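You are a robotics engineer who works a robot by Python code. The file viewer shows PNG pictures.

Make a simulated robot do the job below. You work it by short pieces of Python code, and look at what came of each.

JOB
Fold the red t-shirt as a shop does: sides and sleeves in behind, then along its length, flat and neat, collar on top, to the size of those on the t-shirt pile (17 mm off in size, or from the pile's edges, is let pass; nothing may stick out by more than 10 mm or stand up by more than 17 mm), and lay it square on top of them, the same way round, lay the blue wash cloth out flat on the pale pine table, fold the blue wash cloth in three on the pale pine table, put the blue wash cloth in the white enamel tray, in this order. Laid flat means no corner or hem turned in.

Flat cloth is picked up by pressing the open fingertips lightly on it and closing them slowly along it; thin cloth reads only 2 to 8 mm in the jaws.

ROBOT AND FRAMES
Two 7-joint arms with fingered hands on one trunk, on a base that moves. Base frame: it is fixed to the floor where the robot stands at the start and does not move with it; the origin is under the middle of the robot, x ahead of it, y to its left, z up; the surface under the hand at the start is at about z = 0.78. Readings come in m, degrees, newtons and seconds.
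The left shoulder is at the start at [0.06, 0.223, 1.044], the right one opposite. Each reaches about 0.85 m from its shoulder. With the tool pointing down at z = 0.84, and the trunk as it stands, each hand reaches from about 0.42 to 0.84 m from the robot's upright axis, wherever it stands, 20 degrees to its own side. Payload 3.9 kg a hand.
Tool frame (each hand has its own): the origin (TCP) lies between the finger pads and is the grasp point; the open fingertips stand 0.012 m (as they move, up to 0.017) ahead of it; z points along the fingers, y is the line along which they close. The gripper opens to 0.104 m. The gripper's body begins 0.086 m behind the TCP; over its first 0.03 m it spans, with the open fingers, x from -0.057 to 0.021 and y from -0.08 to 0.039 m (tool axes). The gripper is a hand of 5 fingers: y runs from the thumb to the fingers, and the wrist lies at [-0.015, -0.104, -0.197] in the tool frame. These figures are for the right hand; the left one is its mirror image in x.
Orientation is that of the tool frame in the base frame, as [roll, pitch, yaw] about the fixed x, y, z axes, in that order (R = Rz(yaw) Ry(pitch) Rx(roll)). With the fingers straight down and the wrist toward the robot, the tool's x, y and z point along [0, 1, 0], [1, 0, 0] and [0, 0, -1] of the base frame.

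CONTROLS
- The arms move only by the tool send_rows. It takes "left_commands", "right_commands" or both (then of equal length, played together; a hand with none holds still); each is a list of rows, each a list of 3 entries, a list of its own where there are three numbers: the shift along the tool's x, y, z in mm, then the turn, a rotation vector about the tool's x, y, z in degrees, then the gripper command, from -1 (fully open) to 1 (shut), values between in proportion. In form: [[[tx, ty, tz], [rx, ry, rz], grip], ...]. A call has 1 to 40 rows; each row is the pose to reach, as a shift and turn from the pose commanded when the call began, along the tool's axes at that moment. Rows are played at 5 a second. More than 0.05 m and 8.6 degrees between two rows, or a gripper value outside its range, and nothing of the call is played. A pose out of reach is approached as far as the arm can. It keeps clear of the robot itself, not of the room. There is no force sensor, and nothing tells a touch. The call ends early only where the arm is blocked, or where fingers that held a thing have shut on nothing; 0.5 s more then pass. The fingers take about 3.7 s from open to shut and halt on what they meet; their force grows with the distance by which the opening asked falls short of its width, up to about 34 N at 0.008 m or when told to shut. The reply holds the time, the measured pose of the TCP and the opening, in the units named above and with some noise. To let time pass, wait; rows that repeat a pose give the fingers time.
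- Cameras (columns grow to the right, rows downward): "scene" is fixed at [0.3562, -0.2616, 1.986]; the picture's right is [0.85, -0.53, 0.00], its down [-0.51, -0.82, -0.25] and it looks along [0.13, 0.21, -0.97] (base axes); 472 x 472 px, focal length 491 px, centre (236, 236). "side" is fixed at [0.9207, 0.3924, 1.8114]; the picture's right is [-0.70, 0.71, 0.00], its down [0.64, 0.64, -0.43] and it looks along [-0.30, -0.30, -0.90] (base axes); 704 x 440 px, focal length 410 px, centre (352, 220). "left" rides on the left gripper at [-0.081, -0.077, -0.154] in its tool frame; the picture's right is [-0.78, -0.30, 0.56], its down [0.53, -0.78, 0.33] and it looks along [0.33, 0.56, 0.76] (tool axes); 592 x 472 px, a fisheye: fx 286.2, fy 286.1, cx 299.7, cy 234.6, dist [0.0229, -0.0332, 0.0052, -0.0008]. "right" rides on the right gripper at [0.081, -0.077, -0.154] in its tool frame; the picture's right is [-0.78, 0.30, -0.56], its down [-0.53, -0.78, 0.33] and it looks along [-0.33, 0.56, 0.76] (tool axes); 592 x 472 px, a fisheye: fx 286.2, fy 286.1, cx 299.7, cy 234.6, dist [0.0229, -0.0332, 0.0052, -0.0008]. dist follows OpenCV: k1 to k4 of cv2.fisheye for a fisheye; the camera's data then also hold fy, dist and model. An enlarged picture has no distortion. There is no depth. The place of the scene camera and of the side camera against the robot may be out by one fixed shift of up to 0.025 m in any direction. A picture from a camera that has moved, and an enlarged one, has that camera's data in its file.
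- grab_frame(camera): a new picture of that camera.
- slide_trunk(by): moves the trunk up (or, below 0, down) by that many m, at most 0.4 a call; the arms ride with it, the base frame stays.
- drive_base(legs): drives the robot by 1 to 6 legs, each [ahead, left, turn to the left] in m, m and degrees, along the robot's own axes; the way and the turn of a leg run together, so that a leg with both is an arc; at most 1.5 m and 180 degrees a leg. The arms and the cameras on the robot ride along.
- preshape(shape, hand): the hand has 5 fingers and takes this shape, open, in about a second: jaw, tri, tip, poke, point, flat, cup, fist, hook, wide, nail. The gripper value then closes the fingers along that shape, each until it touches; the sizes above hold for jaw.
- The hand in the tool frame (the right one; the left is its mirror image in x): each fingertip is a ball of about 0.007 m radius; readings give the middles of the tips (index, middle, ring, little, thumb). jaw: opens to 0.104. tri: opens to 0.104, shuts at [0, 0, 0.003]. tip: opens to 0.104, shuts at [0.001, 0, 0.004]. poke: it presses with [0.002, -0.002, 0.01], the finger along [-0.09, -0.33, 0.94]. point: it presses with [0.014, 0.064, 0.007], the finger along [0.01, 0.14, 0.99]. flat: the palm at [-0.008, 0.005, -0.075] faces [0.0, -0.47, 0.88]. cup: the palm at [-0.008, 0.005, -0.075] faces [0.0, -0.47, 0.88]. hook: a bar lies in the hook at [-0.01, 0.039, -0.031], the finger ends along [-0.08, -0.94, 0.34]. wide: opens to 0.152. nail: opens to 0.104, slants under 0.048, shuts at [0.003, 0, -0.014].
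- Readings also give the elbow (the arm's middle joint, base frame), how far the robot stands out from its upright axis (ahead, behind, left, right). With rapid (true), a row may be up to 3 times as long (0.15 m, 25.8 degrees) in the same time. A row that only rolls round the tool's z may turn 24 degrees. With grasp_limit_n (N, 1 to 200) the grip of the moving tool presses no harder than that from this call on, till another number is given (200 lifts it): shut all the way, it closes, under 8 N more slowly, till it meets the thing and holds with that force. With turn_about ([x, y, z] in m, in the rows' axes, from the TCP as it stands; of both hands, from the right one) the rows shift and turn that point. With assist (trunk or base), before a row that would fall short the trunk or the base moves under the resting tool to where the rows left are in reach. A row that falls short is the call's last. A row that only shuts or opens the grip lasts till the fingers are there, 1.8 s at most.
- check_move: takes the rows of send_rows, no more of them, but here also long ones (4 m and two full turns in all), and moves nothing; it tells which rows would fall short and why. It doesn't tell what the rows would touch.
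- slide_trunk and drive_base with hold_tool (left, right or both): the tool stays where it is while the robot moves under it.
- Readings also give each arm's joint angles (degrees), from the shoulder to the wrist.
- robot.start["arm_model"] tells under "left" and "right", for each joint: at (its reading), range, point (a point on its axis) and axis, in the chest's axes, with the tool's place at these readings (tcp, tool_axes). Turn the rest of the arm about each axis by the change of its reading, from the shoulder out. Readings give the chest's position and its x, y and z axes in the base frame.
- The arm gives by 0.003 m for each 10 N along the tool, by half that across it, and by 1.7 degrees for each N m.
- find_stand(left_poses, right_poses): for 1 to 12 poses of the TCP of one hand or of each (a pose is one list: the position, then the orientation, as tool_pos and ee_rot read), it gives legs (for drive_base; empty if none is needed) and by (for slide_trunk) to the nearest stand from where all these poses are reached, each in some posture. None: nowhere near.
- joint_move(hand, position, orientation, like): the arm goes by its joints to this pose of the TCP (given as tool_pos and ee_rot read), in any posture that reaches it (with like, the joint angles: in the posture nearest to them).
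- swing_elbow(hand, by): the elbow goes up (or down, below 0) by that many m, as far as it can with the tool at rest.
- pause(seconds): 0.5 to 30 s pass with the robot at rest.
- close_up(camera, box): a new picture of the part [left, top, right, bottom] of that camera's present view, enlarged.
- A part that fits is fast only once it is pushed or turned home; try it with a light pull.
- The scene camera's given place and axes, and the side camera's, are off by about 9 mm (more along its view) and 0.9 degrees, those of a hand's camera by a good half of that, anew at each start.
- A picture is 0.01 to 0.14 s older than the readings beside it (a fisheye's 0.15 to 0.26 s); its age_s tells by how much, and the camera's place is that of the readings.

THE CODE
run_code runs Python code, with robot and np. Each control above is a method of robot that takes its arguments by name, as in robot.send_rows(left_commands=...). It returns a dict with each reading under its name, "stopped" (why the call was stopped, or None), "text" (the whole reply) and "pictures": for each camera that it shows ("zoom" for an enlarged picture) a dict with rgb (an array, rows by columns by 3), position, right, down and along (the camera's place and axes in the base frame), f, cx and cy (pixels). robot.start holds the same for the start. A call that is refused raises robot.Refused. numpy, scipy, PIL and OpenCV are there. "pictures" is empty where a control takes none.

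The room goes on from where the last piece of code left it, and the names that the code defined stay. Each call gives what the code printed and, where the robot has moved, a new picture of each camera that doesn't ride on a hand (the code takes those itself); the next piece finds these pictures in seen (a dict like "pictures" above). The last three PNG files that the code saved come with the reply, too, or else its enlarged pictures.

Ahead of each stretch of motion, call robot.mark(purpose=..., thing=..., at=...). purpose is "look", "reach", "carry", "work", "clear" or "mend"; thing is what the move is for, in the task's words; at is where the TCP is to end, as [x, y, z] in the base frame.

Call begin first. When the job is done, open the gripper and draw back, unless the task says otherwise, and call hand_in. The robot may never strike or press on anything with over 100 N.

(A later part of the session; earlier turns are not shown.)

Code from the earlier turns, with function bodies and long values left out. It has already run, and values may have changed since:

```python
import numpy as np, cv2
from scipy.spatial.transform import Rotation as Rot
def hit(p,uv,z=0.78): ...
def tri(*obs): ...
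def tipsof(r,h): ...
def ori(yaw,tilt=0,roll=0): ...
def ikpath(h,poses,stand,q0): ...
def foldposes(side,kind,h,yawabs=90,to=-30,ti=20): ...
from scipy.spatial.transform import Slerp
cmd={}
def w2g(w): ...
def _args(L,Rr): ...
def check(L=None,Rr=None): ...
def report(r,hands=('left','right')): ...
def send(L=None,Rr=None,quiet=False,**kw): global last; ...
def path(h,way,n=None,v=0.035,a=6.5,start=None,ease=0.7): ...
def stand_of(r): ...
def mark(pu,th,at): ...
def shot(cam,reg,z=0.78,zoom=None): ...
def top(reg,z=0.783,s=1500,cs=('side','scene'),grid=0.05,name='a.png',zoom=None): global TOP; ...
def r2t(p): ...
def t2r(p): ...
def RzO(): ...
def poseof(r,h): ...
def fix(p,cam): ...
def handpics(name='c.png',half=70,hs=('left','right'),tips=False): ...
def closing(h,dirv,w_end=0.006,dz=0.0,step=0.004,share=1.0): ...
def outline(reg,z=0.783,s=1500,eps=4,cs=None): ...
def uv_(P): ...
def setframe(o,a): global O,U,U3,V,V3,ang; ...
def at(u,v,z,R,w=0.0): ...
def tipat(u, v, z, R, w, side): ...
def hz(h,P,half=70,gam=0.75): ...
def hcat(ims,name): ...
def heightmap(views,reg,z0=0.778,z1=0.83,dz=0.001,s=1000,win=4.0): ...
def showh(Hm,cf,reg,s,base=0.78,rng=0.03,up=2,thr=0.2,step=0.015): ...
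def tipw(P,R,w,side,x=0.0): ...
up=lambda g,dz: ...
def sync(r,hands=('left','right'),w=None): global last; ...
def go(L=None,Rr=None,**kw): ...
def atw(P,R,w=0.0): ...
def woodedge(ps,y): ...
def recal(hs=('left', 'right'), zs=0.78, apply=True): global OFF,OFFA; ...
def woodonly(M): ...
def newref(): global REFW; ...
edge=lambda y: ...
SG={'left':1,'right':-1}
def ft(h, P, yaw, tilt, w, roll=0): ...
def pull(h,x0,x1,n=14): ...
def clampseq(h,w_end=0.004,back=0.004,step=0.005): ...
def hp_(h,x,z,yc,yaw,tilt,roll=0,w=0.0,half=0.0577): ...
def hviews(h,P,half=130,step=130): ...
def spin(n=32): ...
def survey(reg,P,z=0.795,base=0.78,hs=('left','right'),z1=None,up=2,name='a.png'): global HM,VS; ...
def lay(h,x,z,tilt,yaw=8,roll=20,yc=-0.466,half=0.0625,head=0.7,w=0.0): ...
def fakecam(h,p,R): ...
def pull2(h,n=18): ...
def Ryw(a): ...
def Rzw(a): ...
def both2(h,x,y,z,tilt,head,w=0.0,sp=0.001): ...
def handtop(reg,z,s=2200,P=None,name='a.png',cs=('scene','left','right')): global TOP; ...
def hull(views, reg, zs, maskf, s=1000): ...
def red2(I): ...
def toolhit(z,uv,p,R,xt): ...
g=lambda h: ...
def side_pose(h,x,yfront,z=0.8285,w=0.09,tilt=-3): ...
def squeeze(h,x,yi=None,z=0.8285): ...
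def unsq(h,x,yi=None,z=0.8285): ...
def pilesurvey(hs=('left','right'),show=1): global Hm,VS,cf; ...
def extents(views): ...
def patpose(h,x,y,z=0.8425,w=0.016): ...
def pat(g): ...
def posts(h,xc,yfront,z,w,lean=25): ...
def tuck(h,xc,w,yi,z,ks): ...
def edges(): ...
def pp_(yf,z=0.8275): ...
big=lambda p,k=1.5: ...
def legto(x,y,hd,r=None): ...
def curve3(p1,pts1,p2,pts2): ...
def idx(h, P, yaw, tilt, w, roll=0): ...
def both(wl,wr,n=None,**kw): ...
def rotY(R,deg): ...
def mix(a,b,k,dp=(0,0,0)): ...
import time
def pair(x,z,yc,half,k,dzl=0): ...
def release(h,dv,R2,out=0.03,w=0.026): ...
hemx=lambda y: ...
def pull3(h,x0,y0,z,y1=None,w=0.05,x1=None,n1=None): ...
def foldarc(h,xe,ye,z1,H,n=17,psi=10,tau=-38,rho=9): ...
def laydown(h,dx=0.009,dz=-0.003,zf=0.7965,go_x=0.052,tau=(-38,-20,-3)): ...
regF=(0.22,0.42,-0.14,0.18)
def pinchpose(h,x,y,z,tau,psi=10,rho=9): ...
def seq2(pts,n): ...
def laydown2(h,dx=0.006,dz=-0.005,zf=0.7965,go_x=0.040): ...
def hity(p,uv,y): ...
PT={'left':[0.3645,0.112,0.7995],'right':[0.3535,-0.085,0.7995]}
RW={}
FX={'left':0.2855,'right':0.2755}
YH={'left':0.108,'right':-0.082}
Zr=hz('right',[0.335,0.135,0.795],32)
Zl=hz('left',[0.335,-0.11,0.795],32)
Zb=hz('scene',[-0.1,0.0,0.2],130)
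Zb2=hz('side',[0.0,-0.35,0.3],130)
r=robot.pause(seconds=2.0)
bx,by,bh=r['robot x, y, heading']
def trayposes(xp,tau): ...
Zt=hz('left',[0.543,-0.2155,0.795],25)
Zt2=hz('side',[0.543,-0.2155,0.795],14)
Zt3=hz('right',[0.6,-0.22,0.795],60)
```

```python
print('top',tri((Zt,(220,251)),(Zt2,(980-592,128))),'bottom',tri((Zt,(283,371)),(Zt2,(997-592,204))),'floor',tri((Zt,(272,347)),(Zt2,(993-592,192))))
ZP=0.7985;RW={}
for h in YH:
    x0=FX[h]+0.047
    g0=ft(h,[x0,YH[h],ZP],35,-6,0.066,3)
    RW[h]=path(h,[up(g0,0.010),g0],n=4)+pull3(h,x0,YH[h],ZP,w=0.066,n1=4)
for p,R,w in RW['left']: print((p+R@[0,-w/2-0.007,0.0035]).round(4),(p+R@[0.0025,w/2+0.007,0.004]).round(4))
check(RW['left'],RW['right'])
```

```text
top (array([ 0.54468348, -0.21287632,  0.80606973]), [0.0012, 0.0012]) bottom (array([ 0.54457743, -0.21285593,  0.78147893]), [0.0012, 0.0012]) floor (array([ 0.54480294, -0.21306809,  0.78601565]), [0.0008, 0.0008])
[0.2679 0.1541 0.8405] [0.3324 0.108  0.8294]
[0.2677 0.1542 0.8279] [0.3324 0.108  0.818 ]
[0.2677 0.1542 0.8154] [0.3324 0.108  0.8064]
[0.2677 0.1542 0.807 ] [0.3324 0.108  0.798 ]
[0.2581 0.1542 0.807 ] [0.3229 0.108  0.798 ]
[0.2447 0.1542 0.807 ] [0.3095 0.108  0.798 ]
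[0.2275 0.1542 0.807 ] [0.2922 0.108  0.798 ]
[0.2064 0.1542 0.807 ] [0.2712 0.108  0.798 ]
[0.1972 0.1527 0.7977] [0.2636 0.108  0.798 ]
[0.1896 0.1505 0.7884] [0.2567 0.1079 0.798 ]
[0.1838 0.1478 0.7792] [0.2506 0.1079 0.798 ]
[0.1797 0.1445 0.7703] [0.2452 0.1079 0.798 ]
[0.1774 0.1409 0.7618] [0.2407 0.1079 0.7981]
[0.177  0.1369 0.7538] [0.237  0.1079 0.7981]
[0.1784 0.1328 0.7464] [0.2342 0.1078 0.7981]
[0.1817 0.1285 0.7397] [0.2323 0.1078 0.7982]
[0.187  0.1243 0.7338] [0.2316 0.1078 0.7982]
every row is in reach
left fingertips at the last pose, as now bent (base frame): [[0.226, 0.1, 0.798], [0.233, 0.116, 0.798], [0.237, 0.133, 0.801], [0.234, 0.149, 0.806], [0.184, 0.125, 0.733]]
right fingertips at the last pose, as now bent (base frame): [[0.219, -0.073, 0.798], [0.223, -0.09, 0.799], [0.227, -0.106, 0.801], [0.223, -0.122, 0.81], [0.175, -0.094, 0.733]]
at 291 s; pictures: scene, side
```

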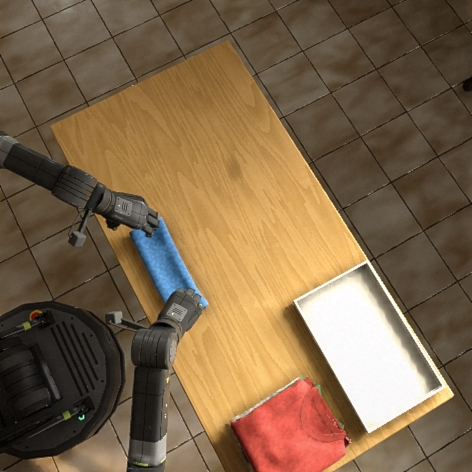

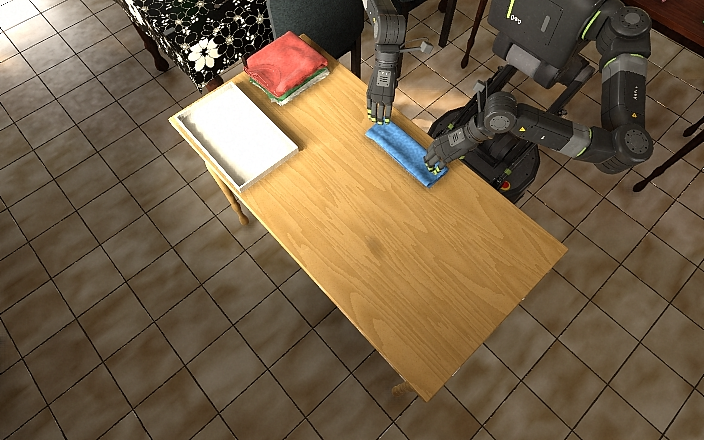

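```python
RW={}
for h in YH:
    x0=FX[h]+0.049
    g0=ft(h,[x0,YH[h],ZP],35,-6,0.066,3)
    RW[h]=path(h,[up(g0,0.010),g0],n=4)+pull3(h,x0,YH[h],ZP,w=0.066,n1=4)
mark('reach','blue wash cloth',RW['right'][-1][0])
r=go(RW['left'],RW['right'])
top((0.16,0.34,-0.15,0.19),0.793,2200,grid=0.02,zoom=100);handpics(half=80)
```

```text
t 295.6 stopped None
  left [0.2054 0.1162 0.7685] err mm [-0.6  0.1  0.3] deg [ 0.1 -0.3 -0. ] w 0.0647 q [25.9, 50.3, -64.4, 128.2, -59.9, -47.5, 94.9] elb [-0.102, 0.499, 0.832]
  right [ 0.1979 -0.0881  0.7683] err mm [-0.1 -0.1  0.1] deg [ 0.2 -0.2 -0.1] w 0.0647 q [15.6, 49.3, -52.0, 128.3, -60.4, -40.2, 93.2] elb [-0.178, -0.423, 0.822]
at 296 s; pictures: scene, side, a.png, c.png
```

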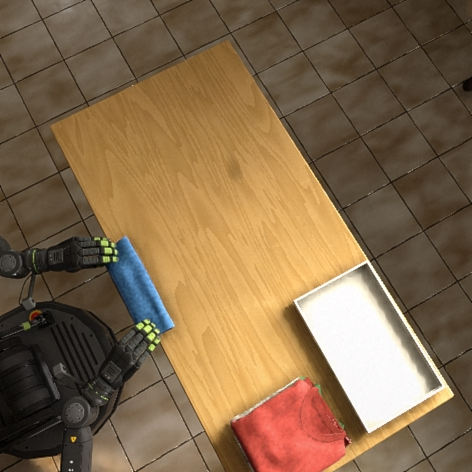

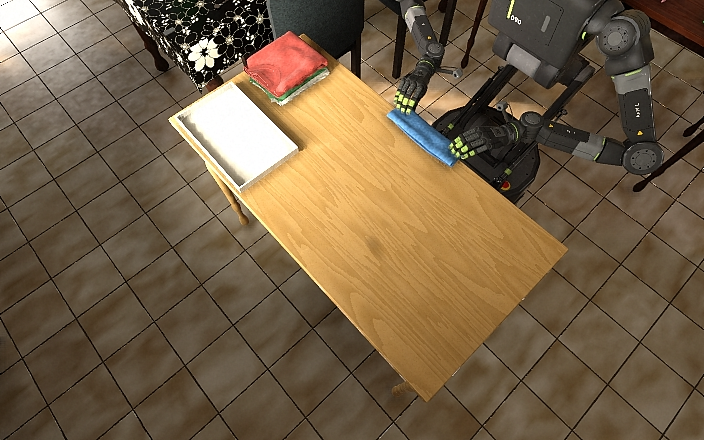

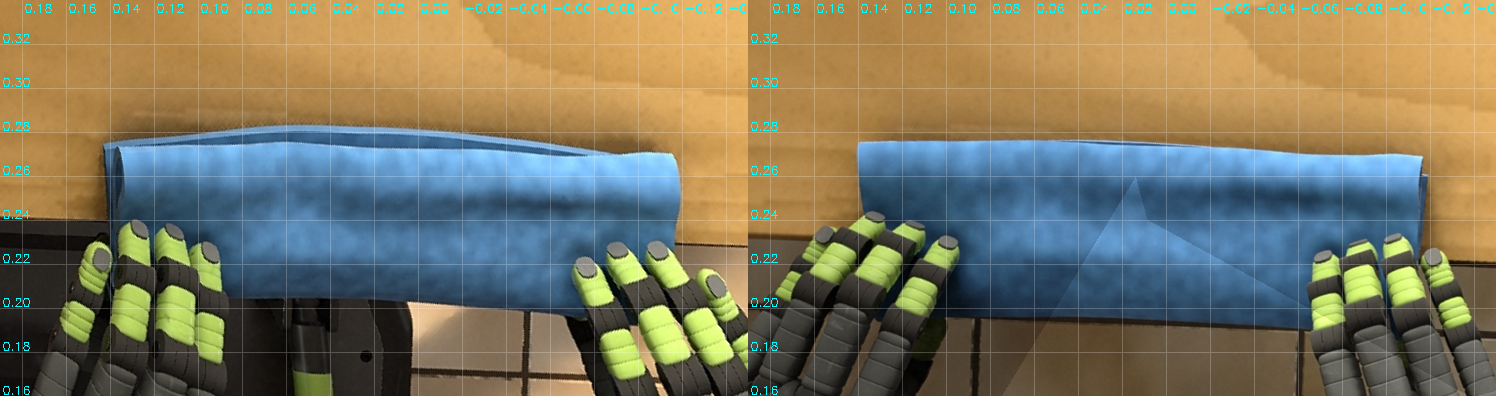

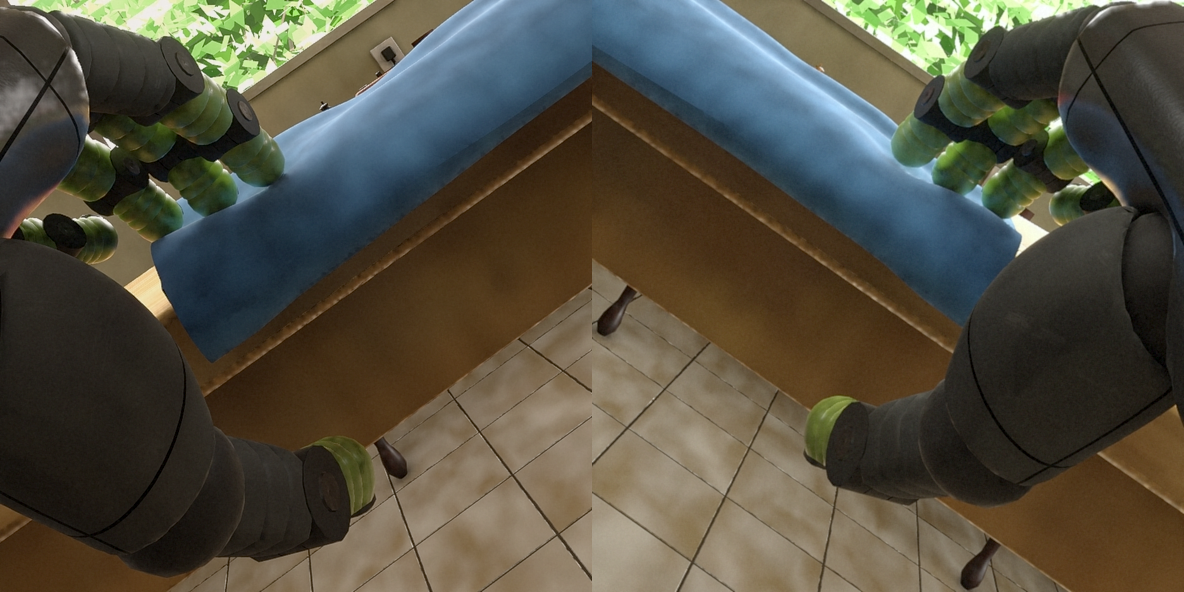

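```python
Ll=clampseq('left',w_end=0.009,back=0.003,step=0.008);Rr=clampseq('right',w_end=0.009,back=0.003,step=0.008);print(len(Ll))
mark('reach','blue wash cloth',Rr[-1][0])
r=go(Ll,Rr,grasp_limit_n=10)
for h in YH: print(np.round(tipsof(r,h),4),r[h+'_fingertips'])
top((0.16,0.34,-0.15,0.19),0.793,2200,grid=0.02,zoom=100);handpics(half=70)
```

```text
9
t 298.1 stopped None
  left [0.2185 0.1091 0.7911] err mm [ 0.1 -0.3 -0.2] deg [ 0.2 -0.3 -0. ] w 0.0121 q [29.4, 49.2, -63.6, 129.6, -52.9, -47.8, 89.7] elb [-0.088, 0.495, 0.834]
  right [ 0.211  -0.0826  0.7911] err mm [ 0.1  0.1 -0.2] deg [ 0.2 -0.2 -0.1] w 0.0125 q [20.9, 49.2, -53.4, 130.0, -52.7, -42.0, 87.9] elb [-0.158, -0.423, 0.826]
[[0.2258 0.1004 0.7983]
 [0.2331 0.1145 0.7999]
 [0.2351 0.1323 0.7969]
 [0.2317 0.1493 0.8065]
 [0.2146 0.1104 0.782 ]] [[-0.0051, 0.0118, 0.004], [0.0107, 0.0137, 0.004], [0.0279, 0.0081, 0.0016], [0.0422, 0.0101, -0.012], [-0.0005, -0.0098, 0.002]]
[[ 0.2191 -0.0739  0.7982]
 [ 0.2258 -0.09    0.7988]
 [ 0.2262 -0.1064  0.7982]
 [ 0.2207 -0.1242  0.807 ]
 [ 0.2065 -0.0834  0.7813]] [[0.0057, 0.0119, 0.0043], [-0.0117, 0.0131, 0.005], [-0.0274, 0.0098, 0.0013], [-0.0425, 0.0106, -0.0126], [0.0006, -0.0106, 0.0021]]
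at 298 s; pictures: scene, side, a.png, c.png
```

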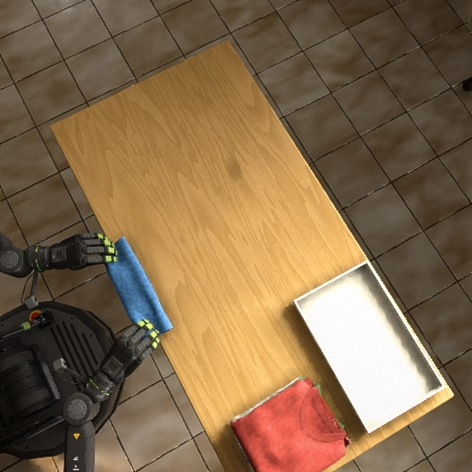

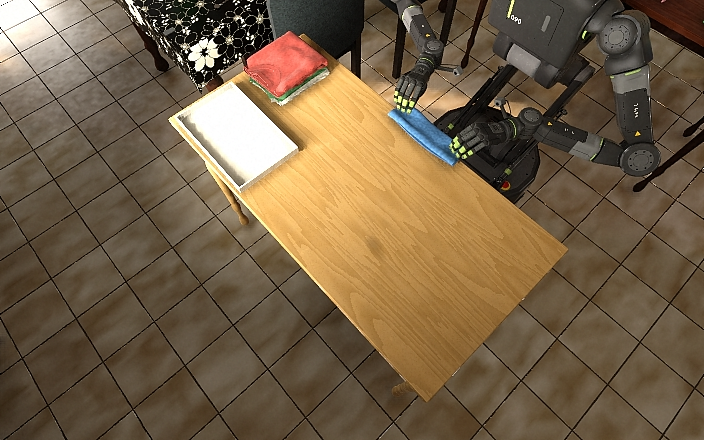

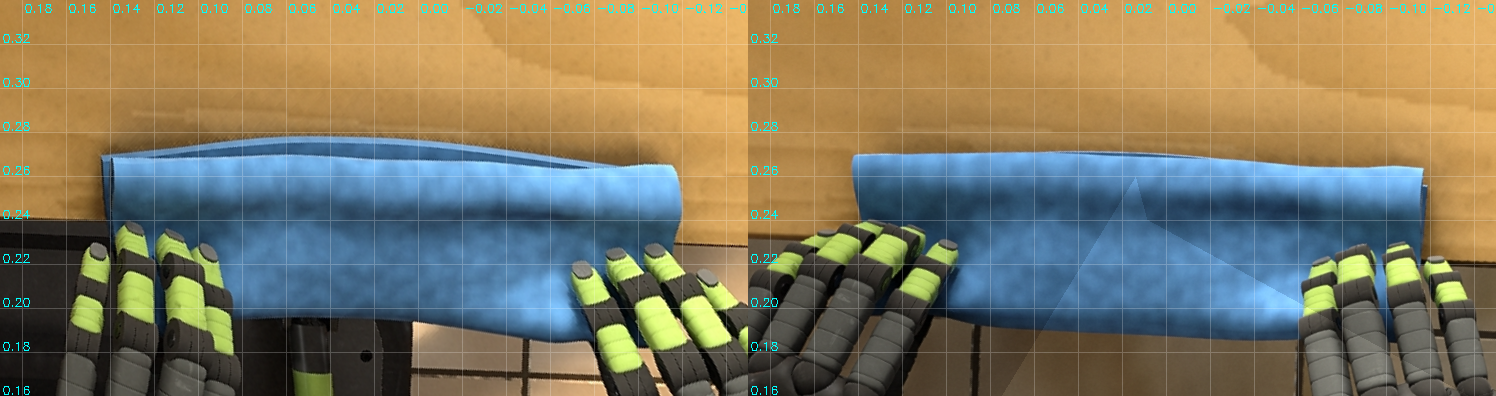

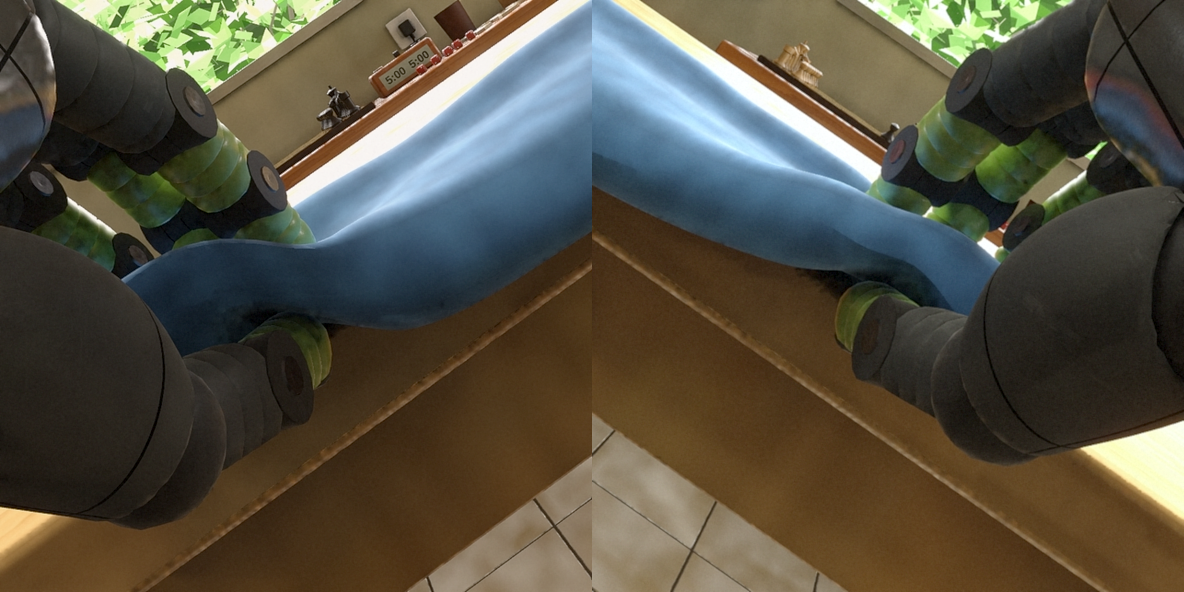

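```python
TS=(-0.015,-0.25,-6.0);CS=r['robot x, y, heading']
def xfer(g,a,b):
    Rz=Rot.from_euler('z',b[2]-a[2],degrees=True).as_matrix()
    return (Rz@(g[0]-[a[0],a[1],0])+[b[0],b[1],0],Rz@g[1],g[2])
TCEN=np.array([0.6385,-0.3895]);HALF=0.0965
def traypinch(h,xp,z,tau,psi=13,rho=10):
    y=TCEN[1]+SG[h]*HALF-0.052*(xp-TCEN[0]);x=xp+0.052*SG[h]*HALF
    R=ori(-3-SG[h]*psi,tau,-SG[h]*rho);return (np.array([x,y,z])-R[:,2]*0.004,R,0.0)
tg={h:xfer(traypinch(h,0.595,0.935,-8,16,10),TS,CS) for h in YH}
wl={h:[(cmd[h][0]+[0.002,0,0.03],Slerp([0,1],Rot.from_matrix([cmd[h][1],tg[h][1]]))([0.13]).as_matrix()[0],0.0),tg[h]] for h in YH}
Ll,Rr=both(wl['left'],wl['right']);print(len(Ll),[round(float(np.linalg.norm(a[0]-b[0])),3) for a,b in zip(Ll,Rr)],tg['left'][0],tg['right'][0])
mark('carry','blue wash cloth',tg['right'][0])
r=go(Ll,Rr)
Pc=(tg['left'][0]+tg['right'][0])/2-[0,0,0.02]
hcat([big(hz('side',Pc,50)),big(hz('scene',Pc,70),1.4)],'a.png');hcat([big(hz('left',Pc,140)),big(hz('right',Pc,140))],'b.png')
```

```text
12 [0.192, 0.192, 0.192, 0.192, 0.193, 0.193, 0.193, 0.193, 0.193, 0.194, 0.194, 0.194] [0.36447485 0.04451476 0.93890089] [ 0.36760527 -0.14975392  0.93890089]
t 301.4 stopped None
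  left [0.3653 0.0436 0.938 ] err mm [ 0.8 -0.9 -0.9] deg [ 0.  -0.2 -0.1] w 0.0059 q [90.4, 16.7, -55.4, 78.8, 59.9, -90.6, 42.3] elb [0.137, 0.327, 1.004]
  right [ 0.3684 -0.1499  0.9382] err mm [ 0.8 -0.1 -0.7] deg [ 0.1 -0.2 -0.1] w 0.0121 q [90.7, 33.6, -54.9, 78.3, 72.9, -86.5, 23.0] elb [0.071, -0.363, 1.012]
at 301 s; pictures: scene, side, a.png, b.png
```

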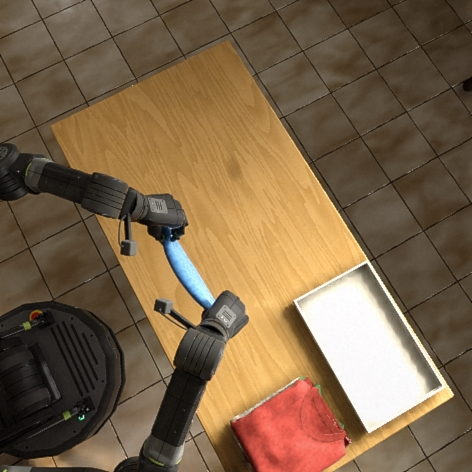

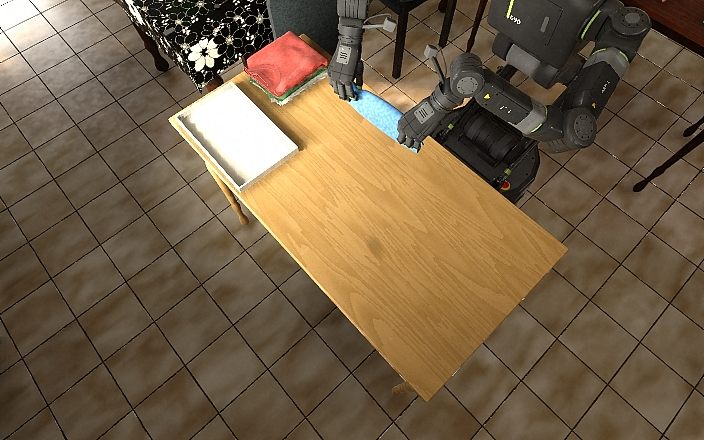

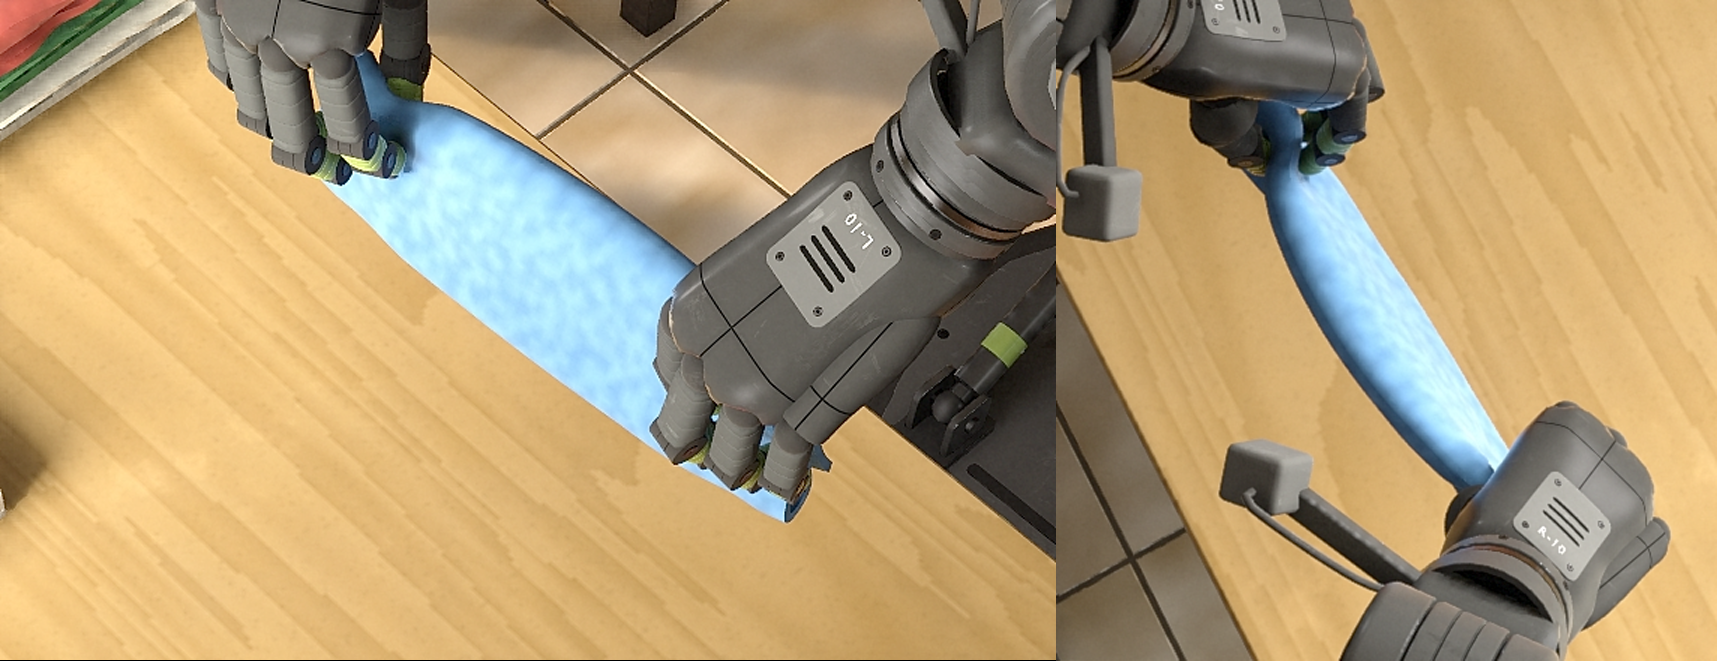

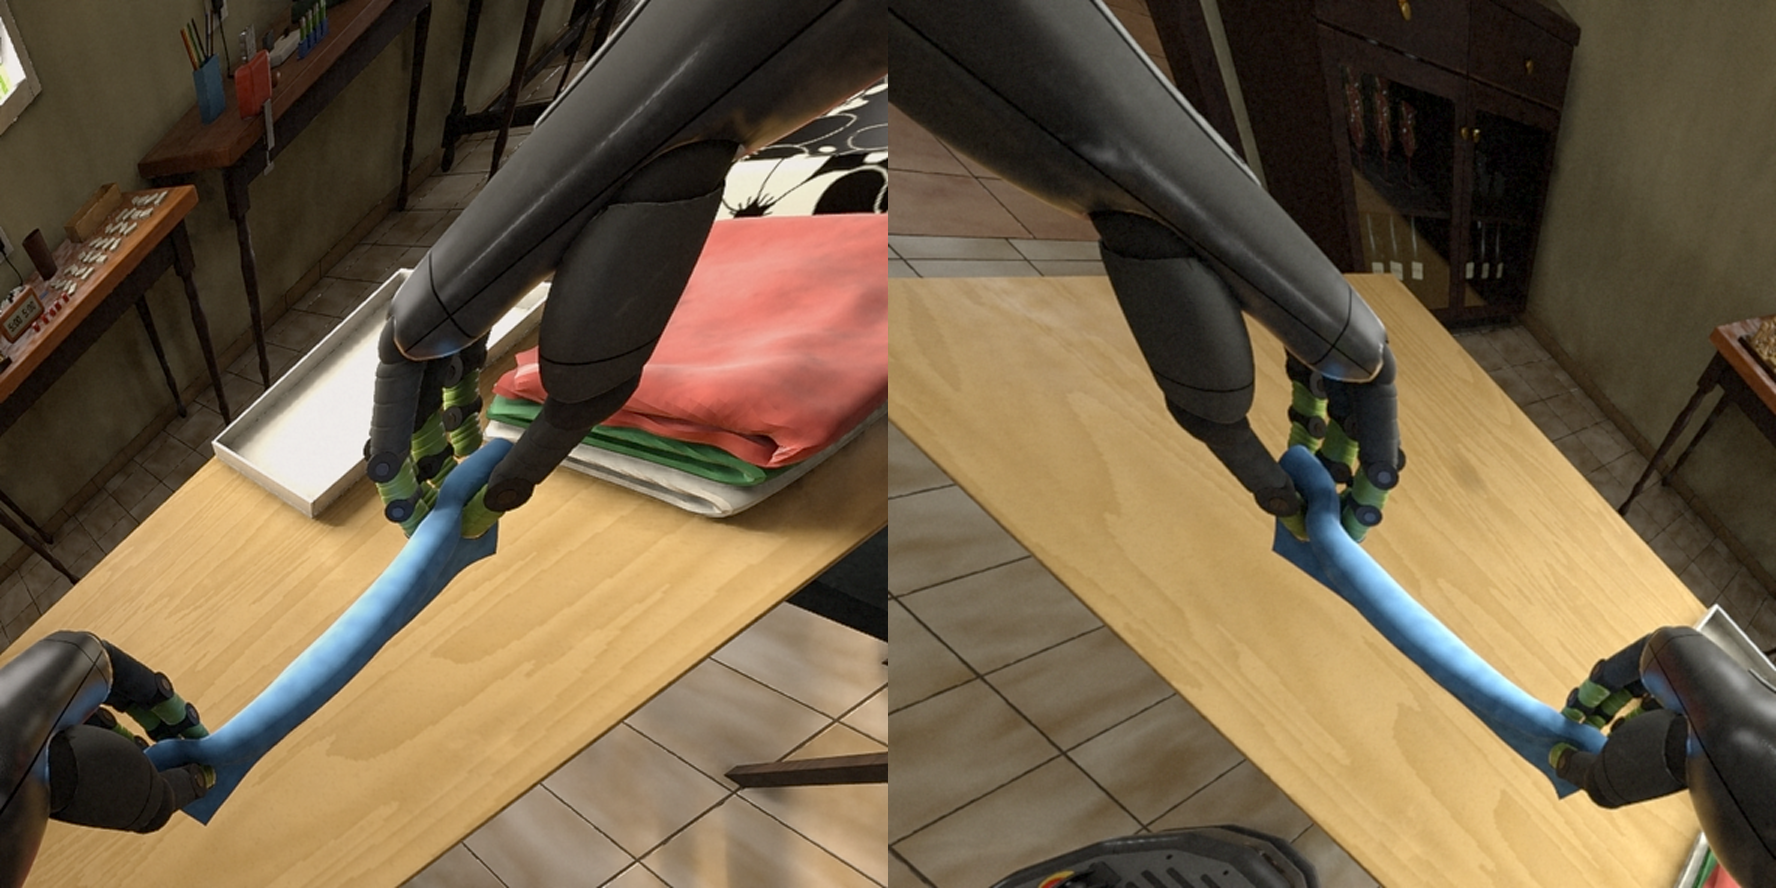

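```python
for h in YH:
    f_=np.array(r[h+'_fingertips']);print(h,f_.tolist(),np.linalg.norm(f_[:2]-f_[4],axis=1).round(4))
hcat([big(hz('side',tg['left'][0]+[0,0.03,-0.03],16)),big(hz('right',tg['left'][0]+[0,0.02,-0.01],40),1.1)],'a.png')
```

```text
left [[-0.0069, 0.0087, 0.0037], [0.009, 0.0109, 0.0042], [0.0282, 0.0042, 0.0004], [0.0421, 0.006, -0.0115], [-0.0005, -0.0117, 0.0032]] [0.0214 0.0245]
right [[0.0065, 0.0116, 0.0028], [-0.0113, 0.0118, 0.0027], [-0.0274, 0.0089, 0.0017], [-0.0425, 0.0106, -0.0126], [0.0006, -0.0106, 0.0021]] [0.023  0.0254]
at 301 s; pictures: a.png
```

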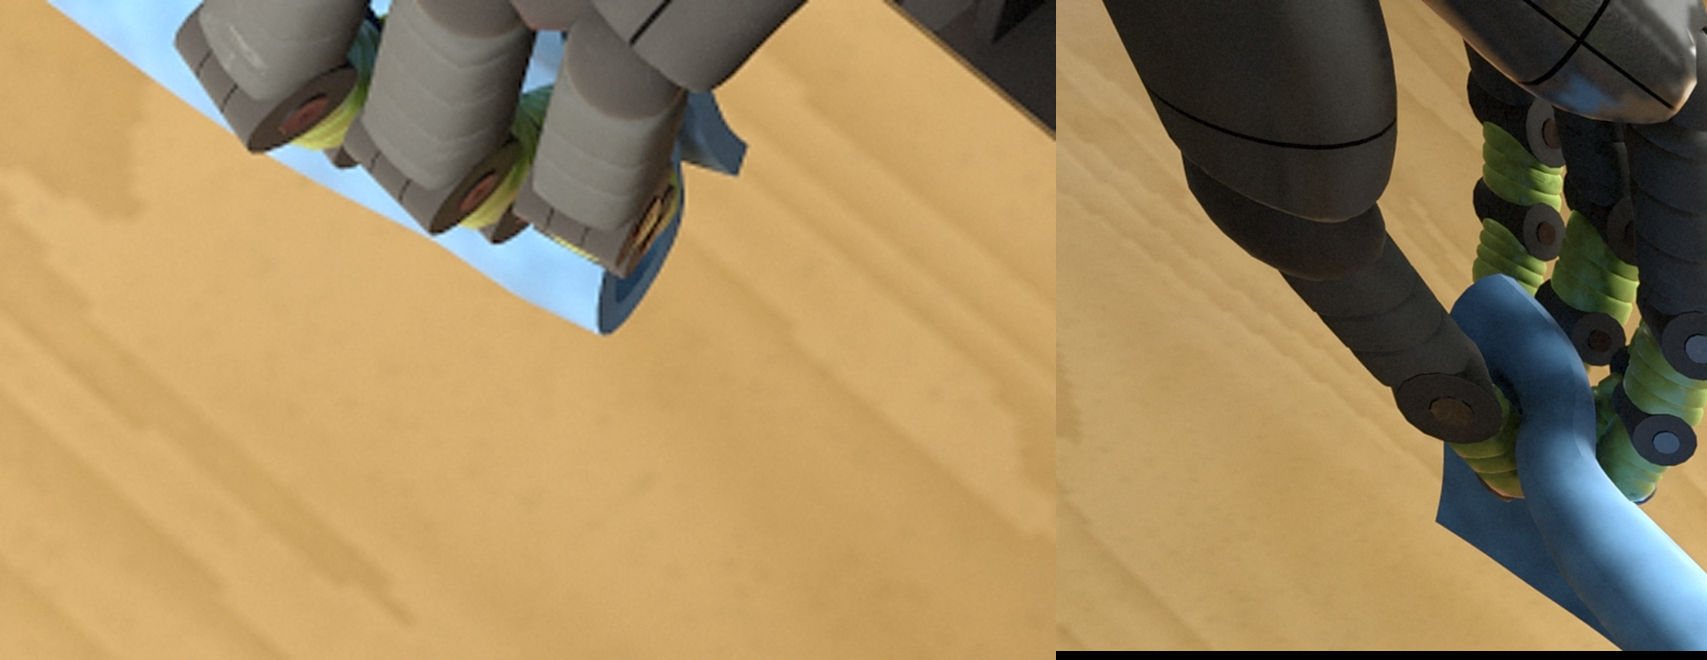

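```python
mark('carry','blue wash cloth',traypinch('right',0.595,0.935,-8)[0])
r=robot.drive_base(legs=legto(*TS,r));print(r['stopped'],r['robot x, y, heading'],r['text'][:200])
last=r;recal();sync(r,w=0.0);report(r)
Pc=[0.62,-0.39,0.85]
hcat([big(hz('side',Pc,70)),big(hz('scene',Pc,105),1.4)],'a.png');hcat([big(hz('left',Pc,170)),big(hz('right',Pc,170))],'b.png')
```

```text
None [-0.0146, -0.2545, -6.7] time_s: 304.2
left_tool_pos: [0.5973, -0.2981, 0.9378]
left_ee_rot: [-172.1, 9.8, 71.8]
left_grip_width: 0.0059
left_shape: jaw
left_fingertips: [[-0.0069, 0.0087, 0.0037], [0.0106, 0.0098, 0.0043], [
left 72 [0.0012 0.0027 0.    ]
right 70 [0.0013 0.0026 0.    ]
off [-0.0009  0.0012 -0.0277] med res 0.15
t 304.2 stopped None
  left [ 0.5984 -0.2993  0.9378] err mm [0. 0. 0.] deg [0. 0. 0.] w 0.0059 q [90.5, 16.7, -55.4, 78.8, 59.9, -90.7, 42.4] elb [0.392, 0.002, 1.004]
  right [ 0.5866 -0.4927  0.9378] err mm [0. 0. 0.] deg [0. 0. 0.] w 0.0121 q [90.6, 33.6, -54.9, 78.3, 72.9, -86.6, 23.0] elb [0.2761, -0.682, 1.011]
at 304 s; pictures: scene, side, a.png, b.png
```

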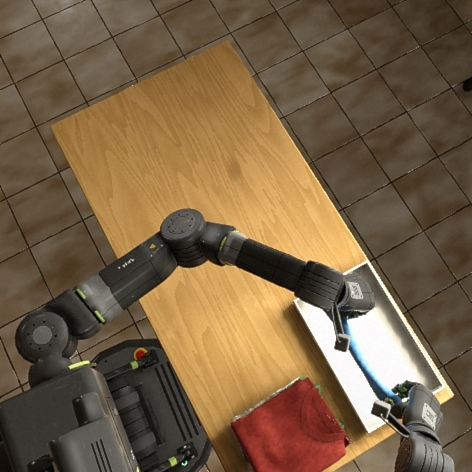

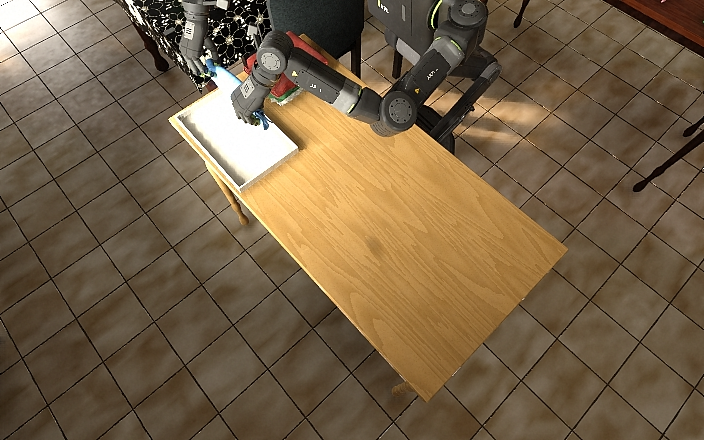

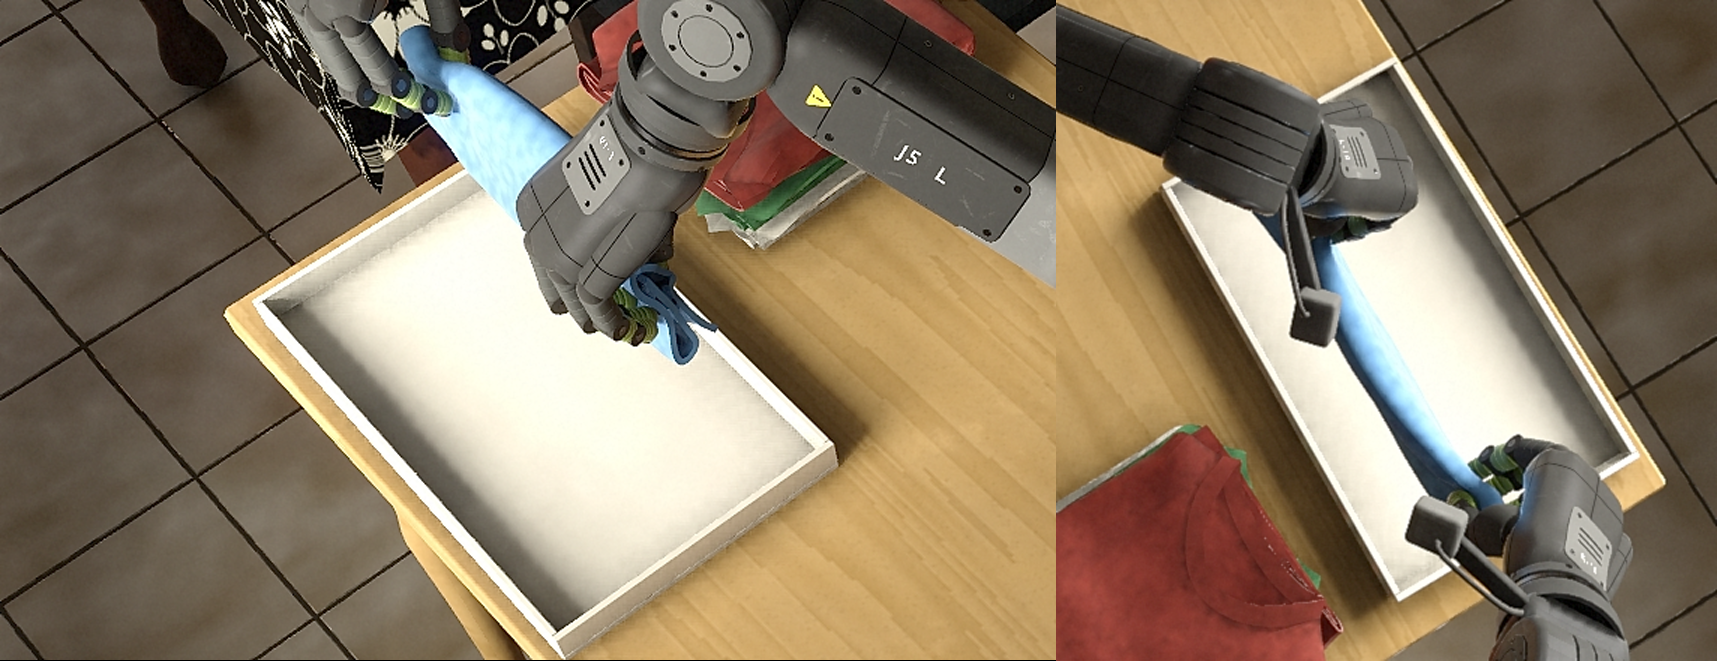

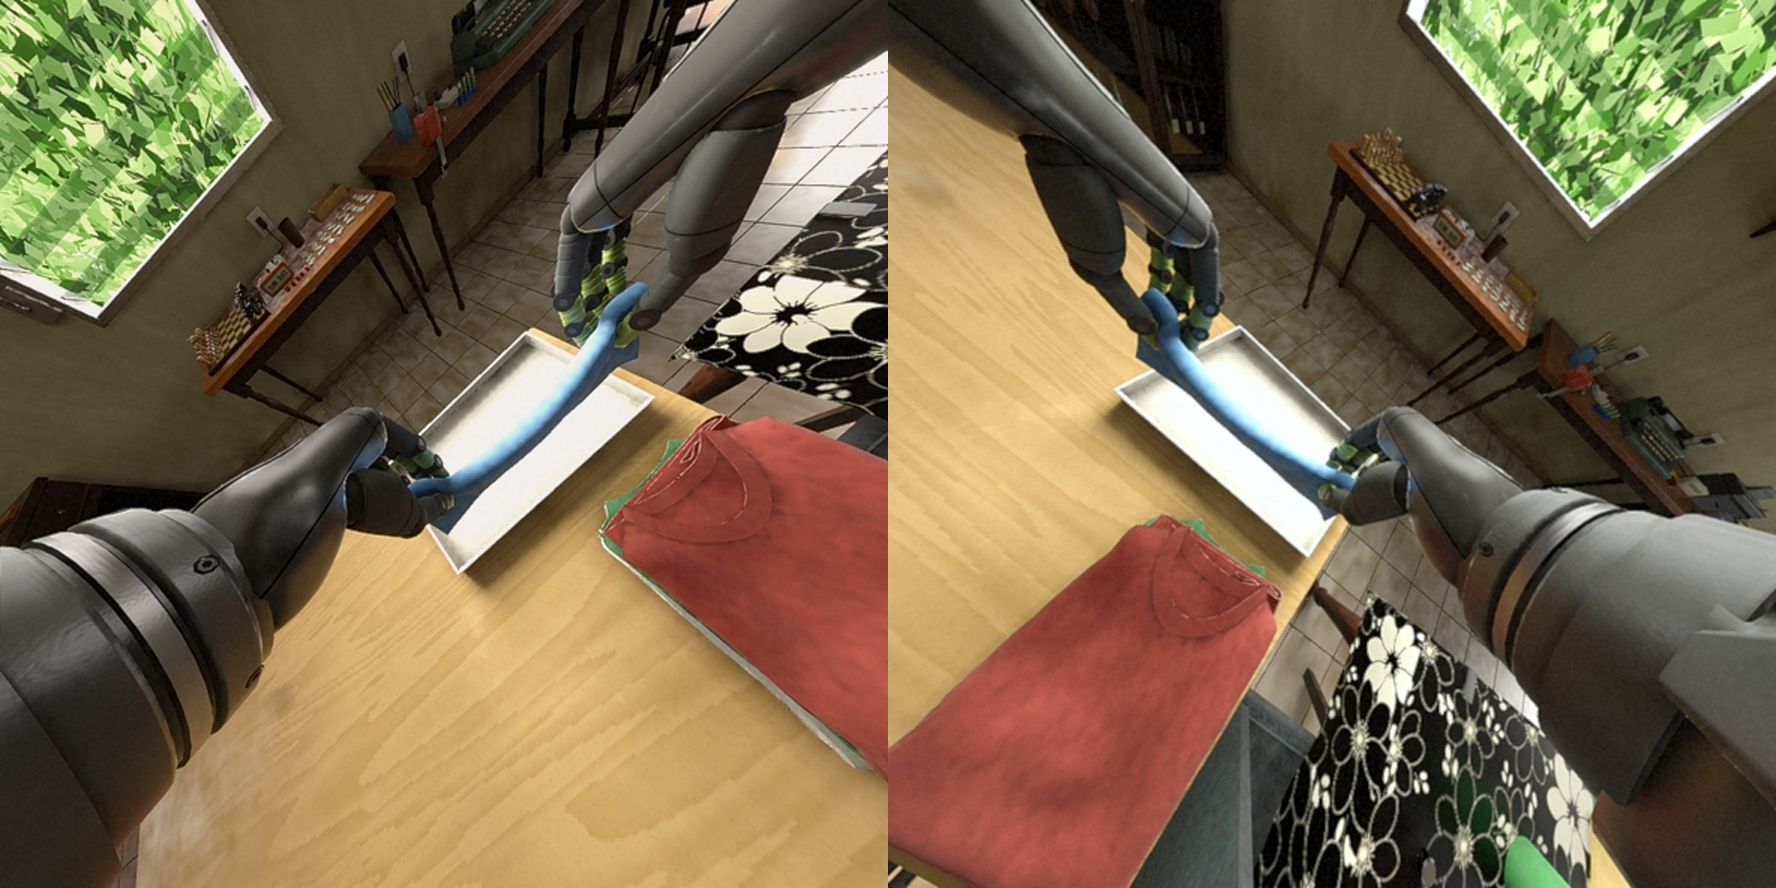

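```python
Zs=hz('side',Pc,70);Zl=hz('left',Pc,170);Zr=hz('right',Pc,170)
print('hem corner L',tri((Zs,(718/1.5,329/1.5)),(Zr,((1137-888)/1.5,356/1.5)),(Zl,(446/1.5,533/1.5))))
print('hem corner R',tri((Zl,(638/1.5,357/1.5)),(Zr,((1325-888)/1.5,520/1.5))))
print('loop L',[hit(Zs,(682/1.5,364/1.5),z).round(3) for z in(0.875,0.88,0.885)])
for xp,tau in((0.63,-30),(0.635,-32),(0.625,-36),(0.65,-28),(0.67,-20),(0.68,-15)):
    t_=robot.check_move(**_args([traypinch('left',xp,0.806,tau,10,9)],[traypinch('right',xp,0.806,tau,10,9)]))['text'];print(xp,tau,t_[:170].replace('\n',' | '))
```

```text
hem corner L (array([ 0.57324591, -0.26637683,  0.89653791]), [0.0012, 0.0007, 0.001])
hem corner R (array([ 0.56115134, -0.51814686,  0.89608908]), [0.0012, 0.0012])
loop L [array([ 0.595, -0.277,  0.875]), array([ 0.597, -0.273,  0.88 ]), array([ 0.599, -0.27 ,  0.885])]
0.63 -30 every row is in reach | left fingertips at the last pose, as now bent (base frame): [[0.639, -0.299, 0.804], [0.642, -0.282, 0.801], [0.642, -0.264, 0.803], [0.652, -0.25, 
0.635 -32 every row is in reach | left fingertips at the last pose, as now bent (base frame): [[0.644, -0.299, 0.803], [0.647, -0.283, 0.8], [0.647, -0.264, 0.803], [0.657, -0.25, 0.
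0.625 -36 left hand would fall short: row 1 (row 1: the arm is stretched; short by 0.004 m and 1.0 degrees; the last pose is in reach with the trunk moved by -0.15 m; with assist t
0.65 -28 every row is in reach | left fingertips at the last pose, as now bent (base frame): [[0.659, -0.3, 0.804], [0.663, -0.284, 0.801], [0.662, -0.265, 0.804], [0.672, -0.251, 0
0.67 -20 every row is in reach | left fingertips at the last pose, as now bent (base frame): [[0.68, -0.301, 0.805], [0.683, -0.285, 0.802], [0.683, -0.266, 0.804], [0.691, -0.252, 
0.68 -15 every row is in reach | left fingertips at the last pose, as now bent (base frame): [[0.69, -0.302, 0.806], [0.694, -0.285, 0.803], [0.693, -0.267, 0.804], [0.7, -0.252, 0.
at 304 s; pictures: scene, side, 1725_zoom.png, 1727_zoom.png, 1729_zoom.png
```

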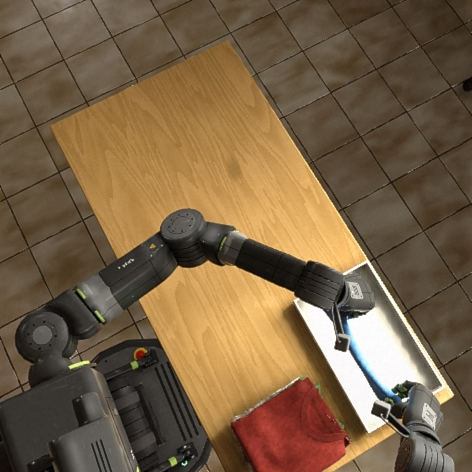

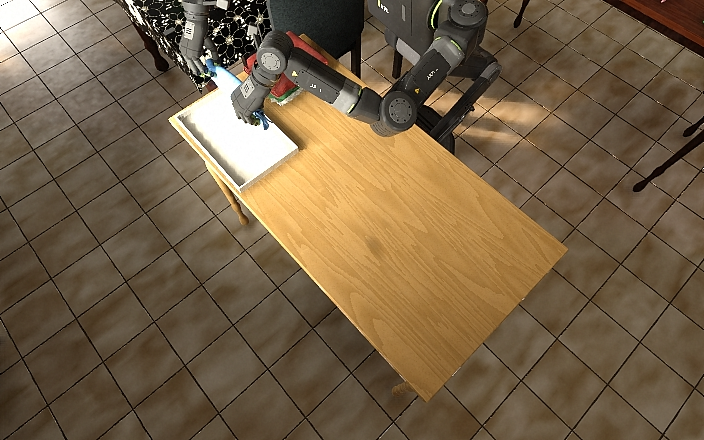

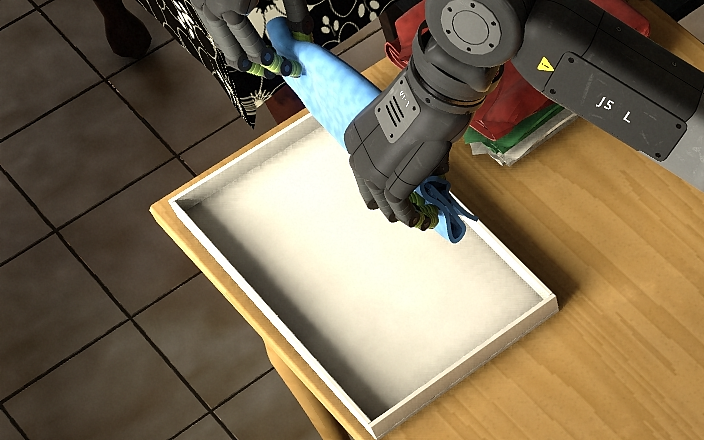

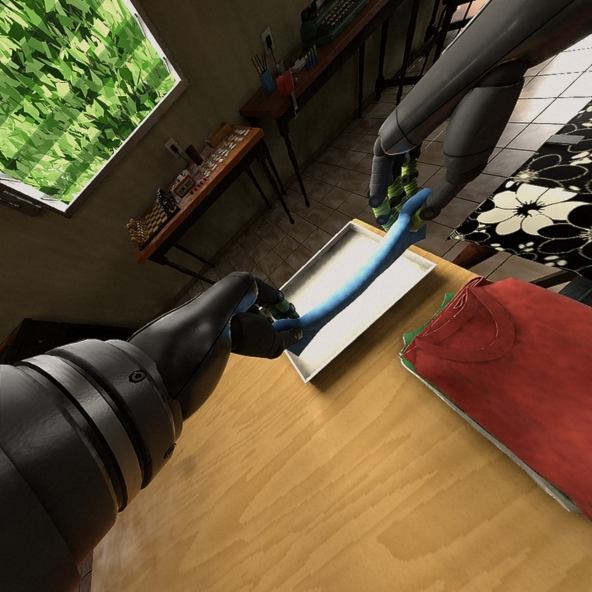

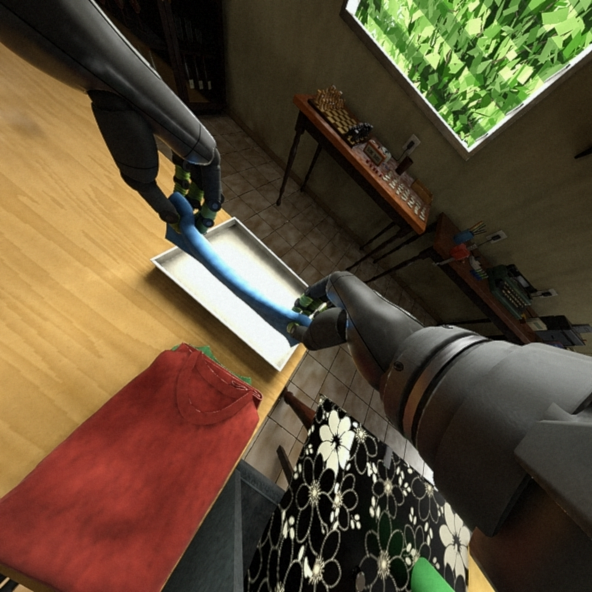

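```python
pts=[(0.600,0.875,-22),(0.604,0.843,-30),(0.622,0.825,-32),(0.641,0.805,-30)]
Ll,Rr=[path(h,[traypinch(h,x,z,t,11,9) for x,z,t in pts],n=12) for h in('left','right')]
mark('carry','blue wash cloth',Rr[-1][0])
r=go(Ll,Rr)
for h in YH: print(np.round(tipsof(r,h),4))
Pc=[0.62,-0.39,0.80]
hcat([big(hz('side',[0.62,-0.30,0.80],32)),big(hz('scene',Pc,90),1.4)],'a.png');hcat([big(hz('left',Pc,130)),big(hz('right',Pc,130))],'b.png')
```

```text
t 307.5 stopped None
  left [ 0.6497 -0.2931  0.8093] err mm [ 1.6 -0.1  0.9] deg [-0. -0.  0.] w 0.0055 q [93.9, -5.3, -58.2, 18.2, 62.6, -84.9, 18.2] elb [0.385, -0.124, 1.022]
  right [ 0.6399 -0.4854  0.8095] err mm [1.9 1.1 1.1] deg [ 0.2 -0.1  0. ] w 0.0121 q [97.2, 0.3, -63.0, 6.6, 71.3, -84.0, -4.5] elb [0.345, -0.505, 1.039]
[[ 0.6529 -0.3019  0.8031]
 [ 0.6575 -0.285   0.7993]
 [ 0.6576 -0.2665  0.803 ]
 [ 0.6676 -0.2529  0.8104]
 [ 0.6387 -0.2906  0.8131]]
[[ 0.648  -0.4773  0.8022]
 [ 0.6498 -0.4945  0.798 ]
 [ 0.6483 -0.5112  0.7998]
 [ 0.658  -0.5272  0.8091]
 [ 0.6297 -0.4859  0.8131]]
at 307 s; pictures: scene, side, a.png, b.png
```

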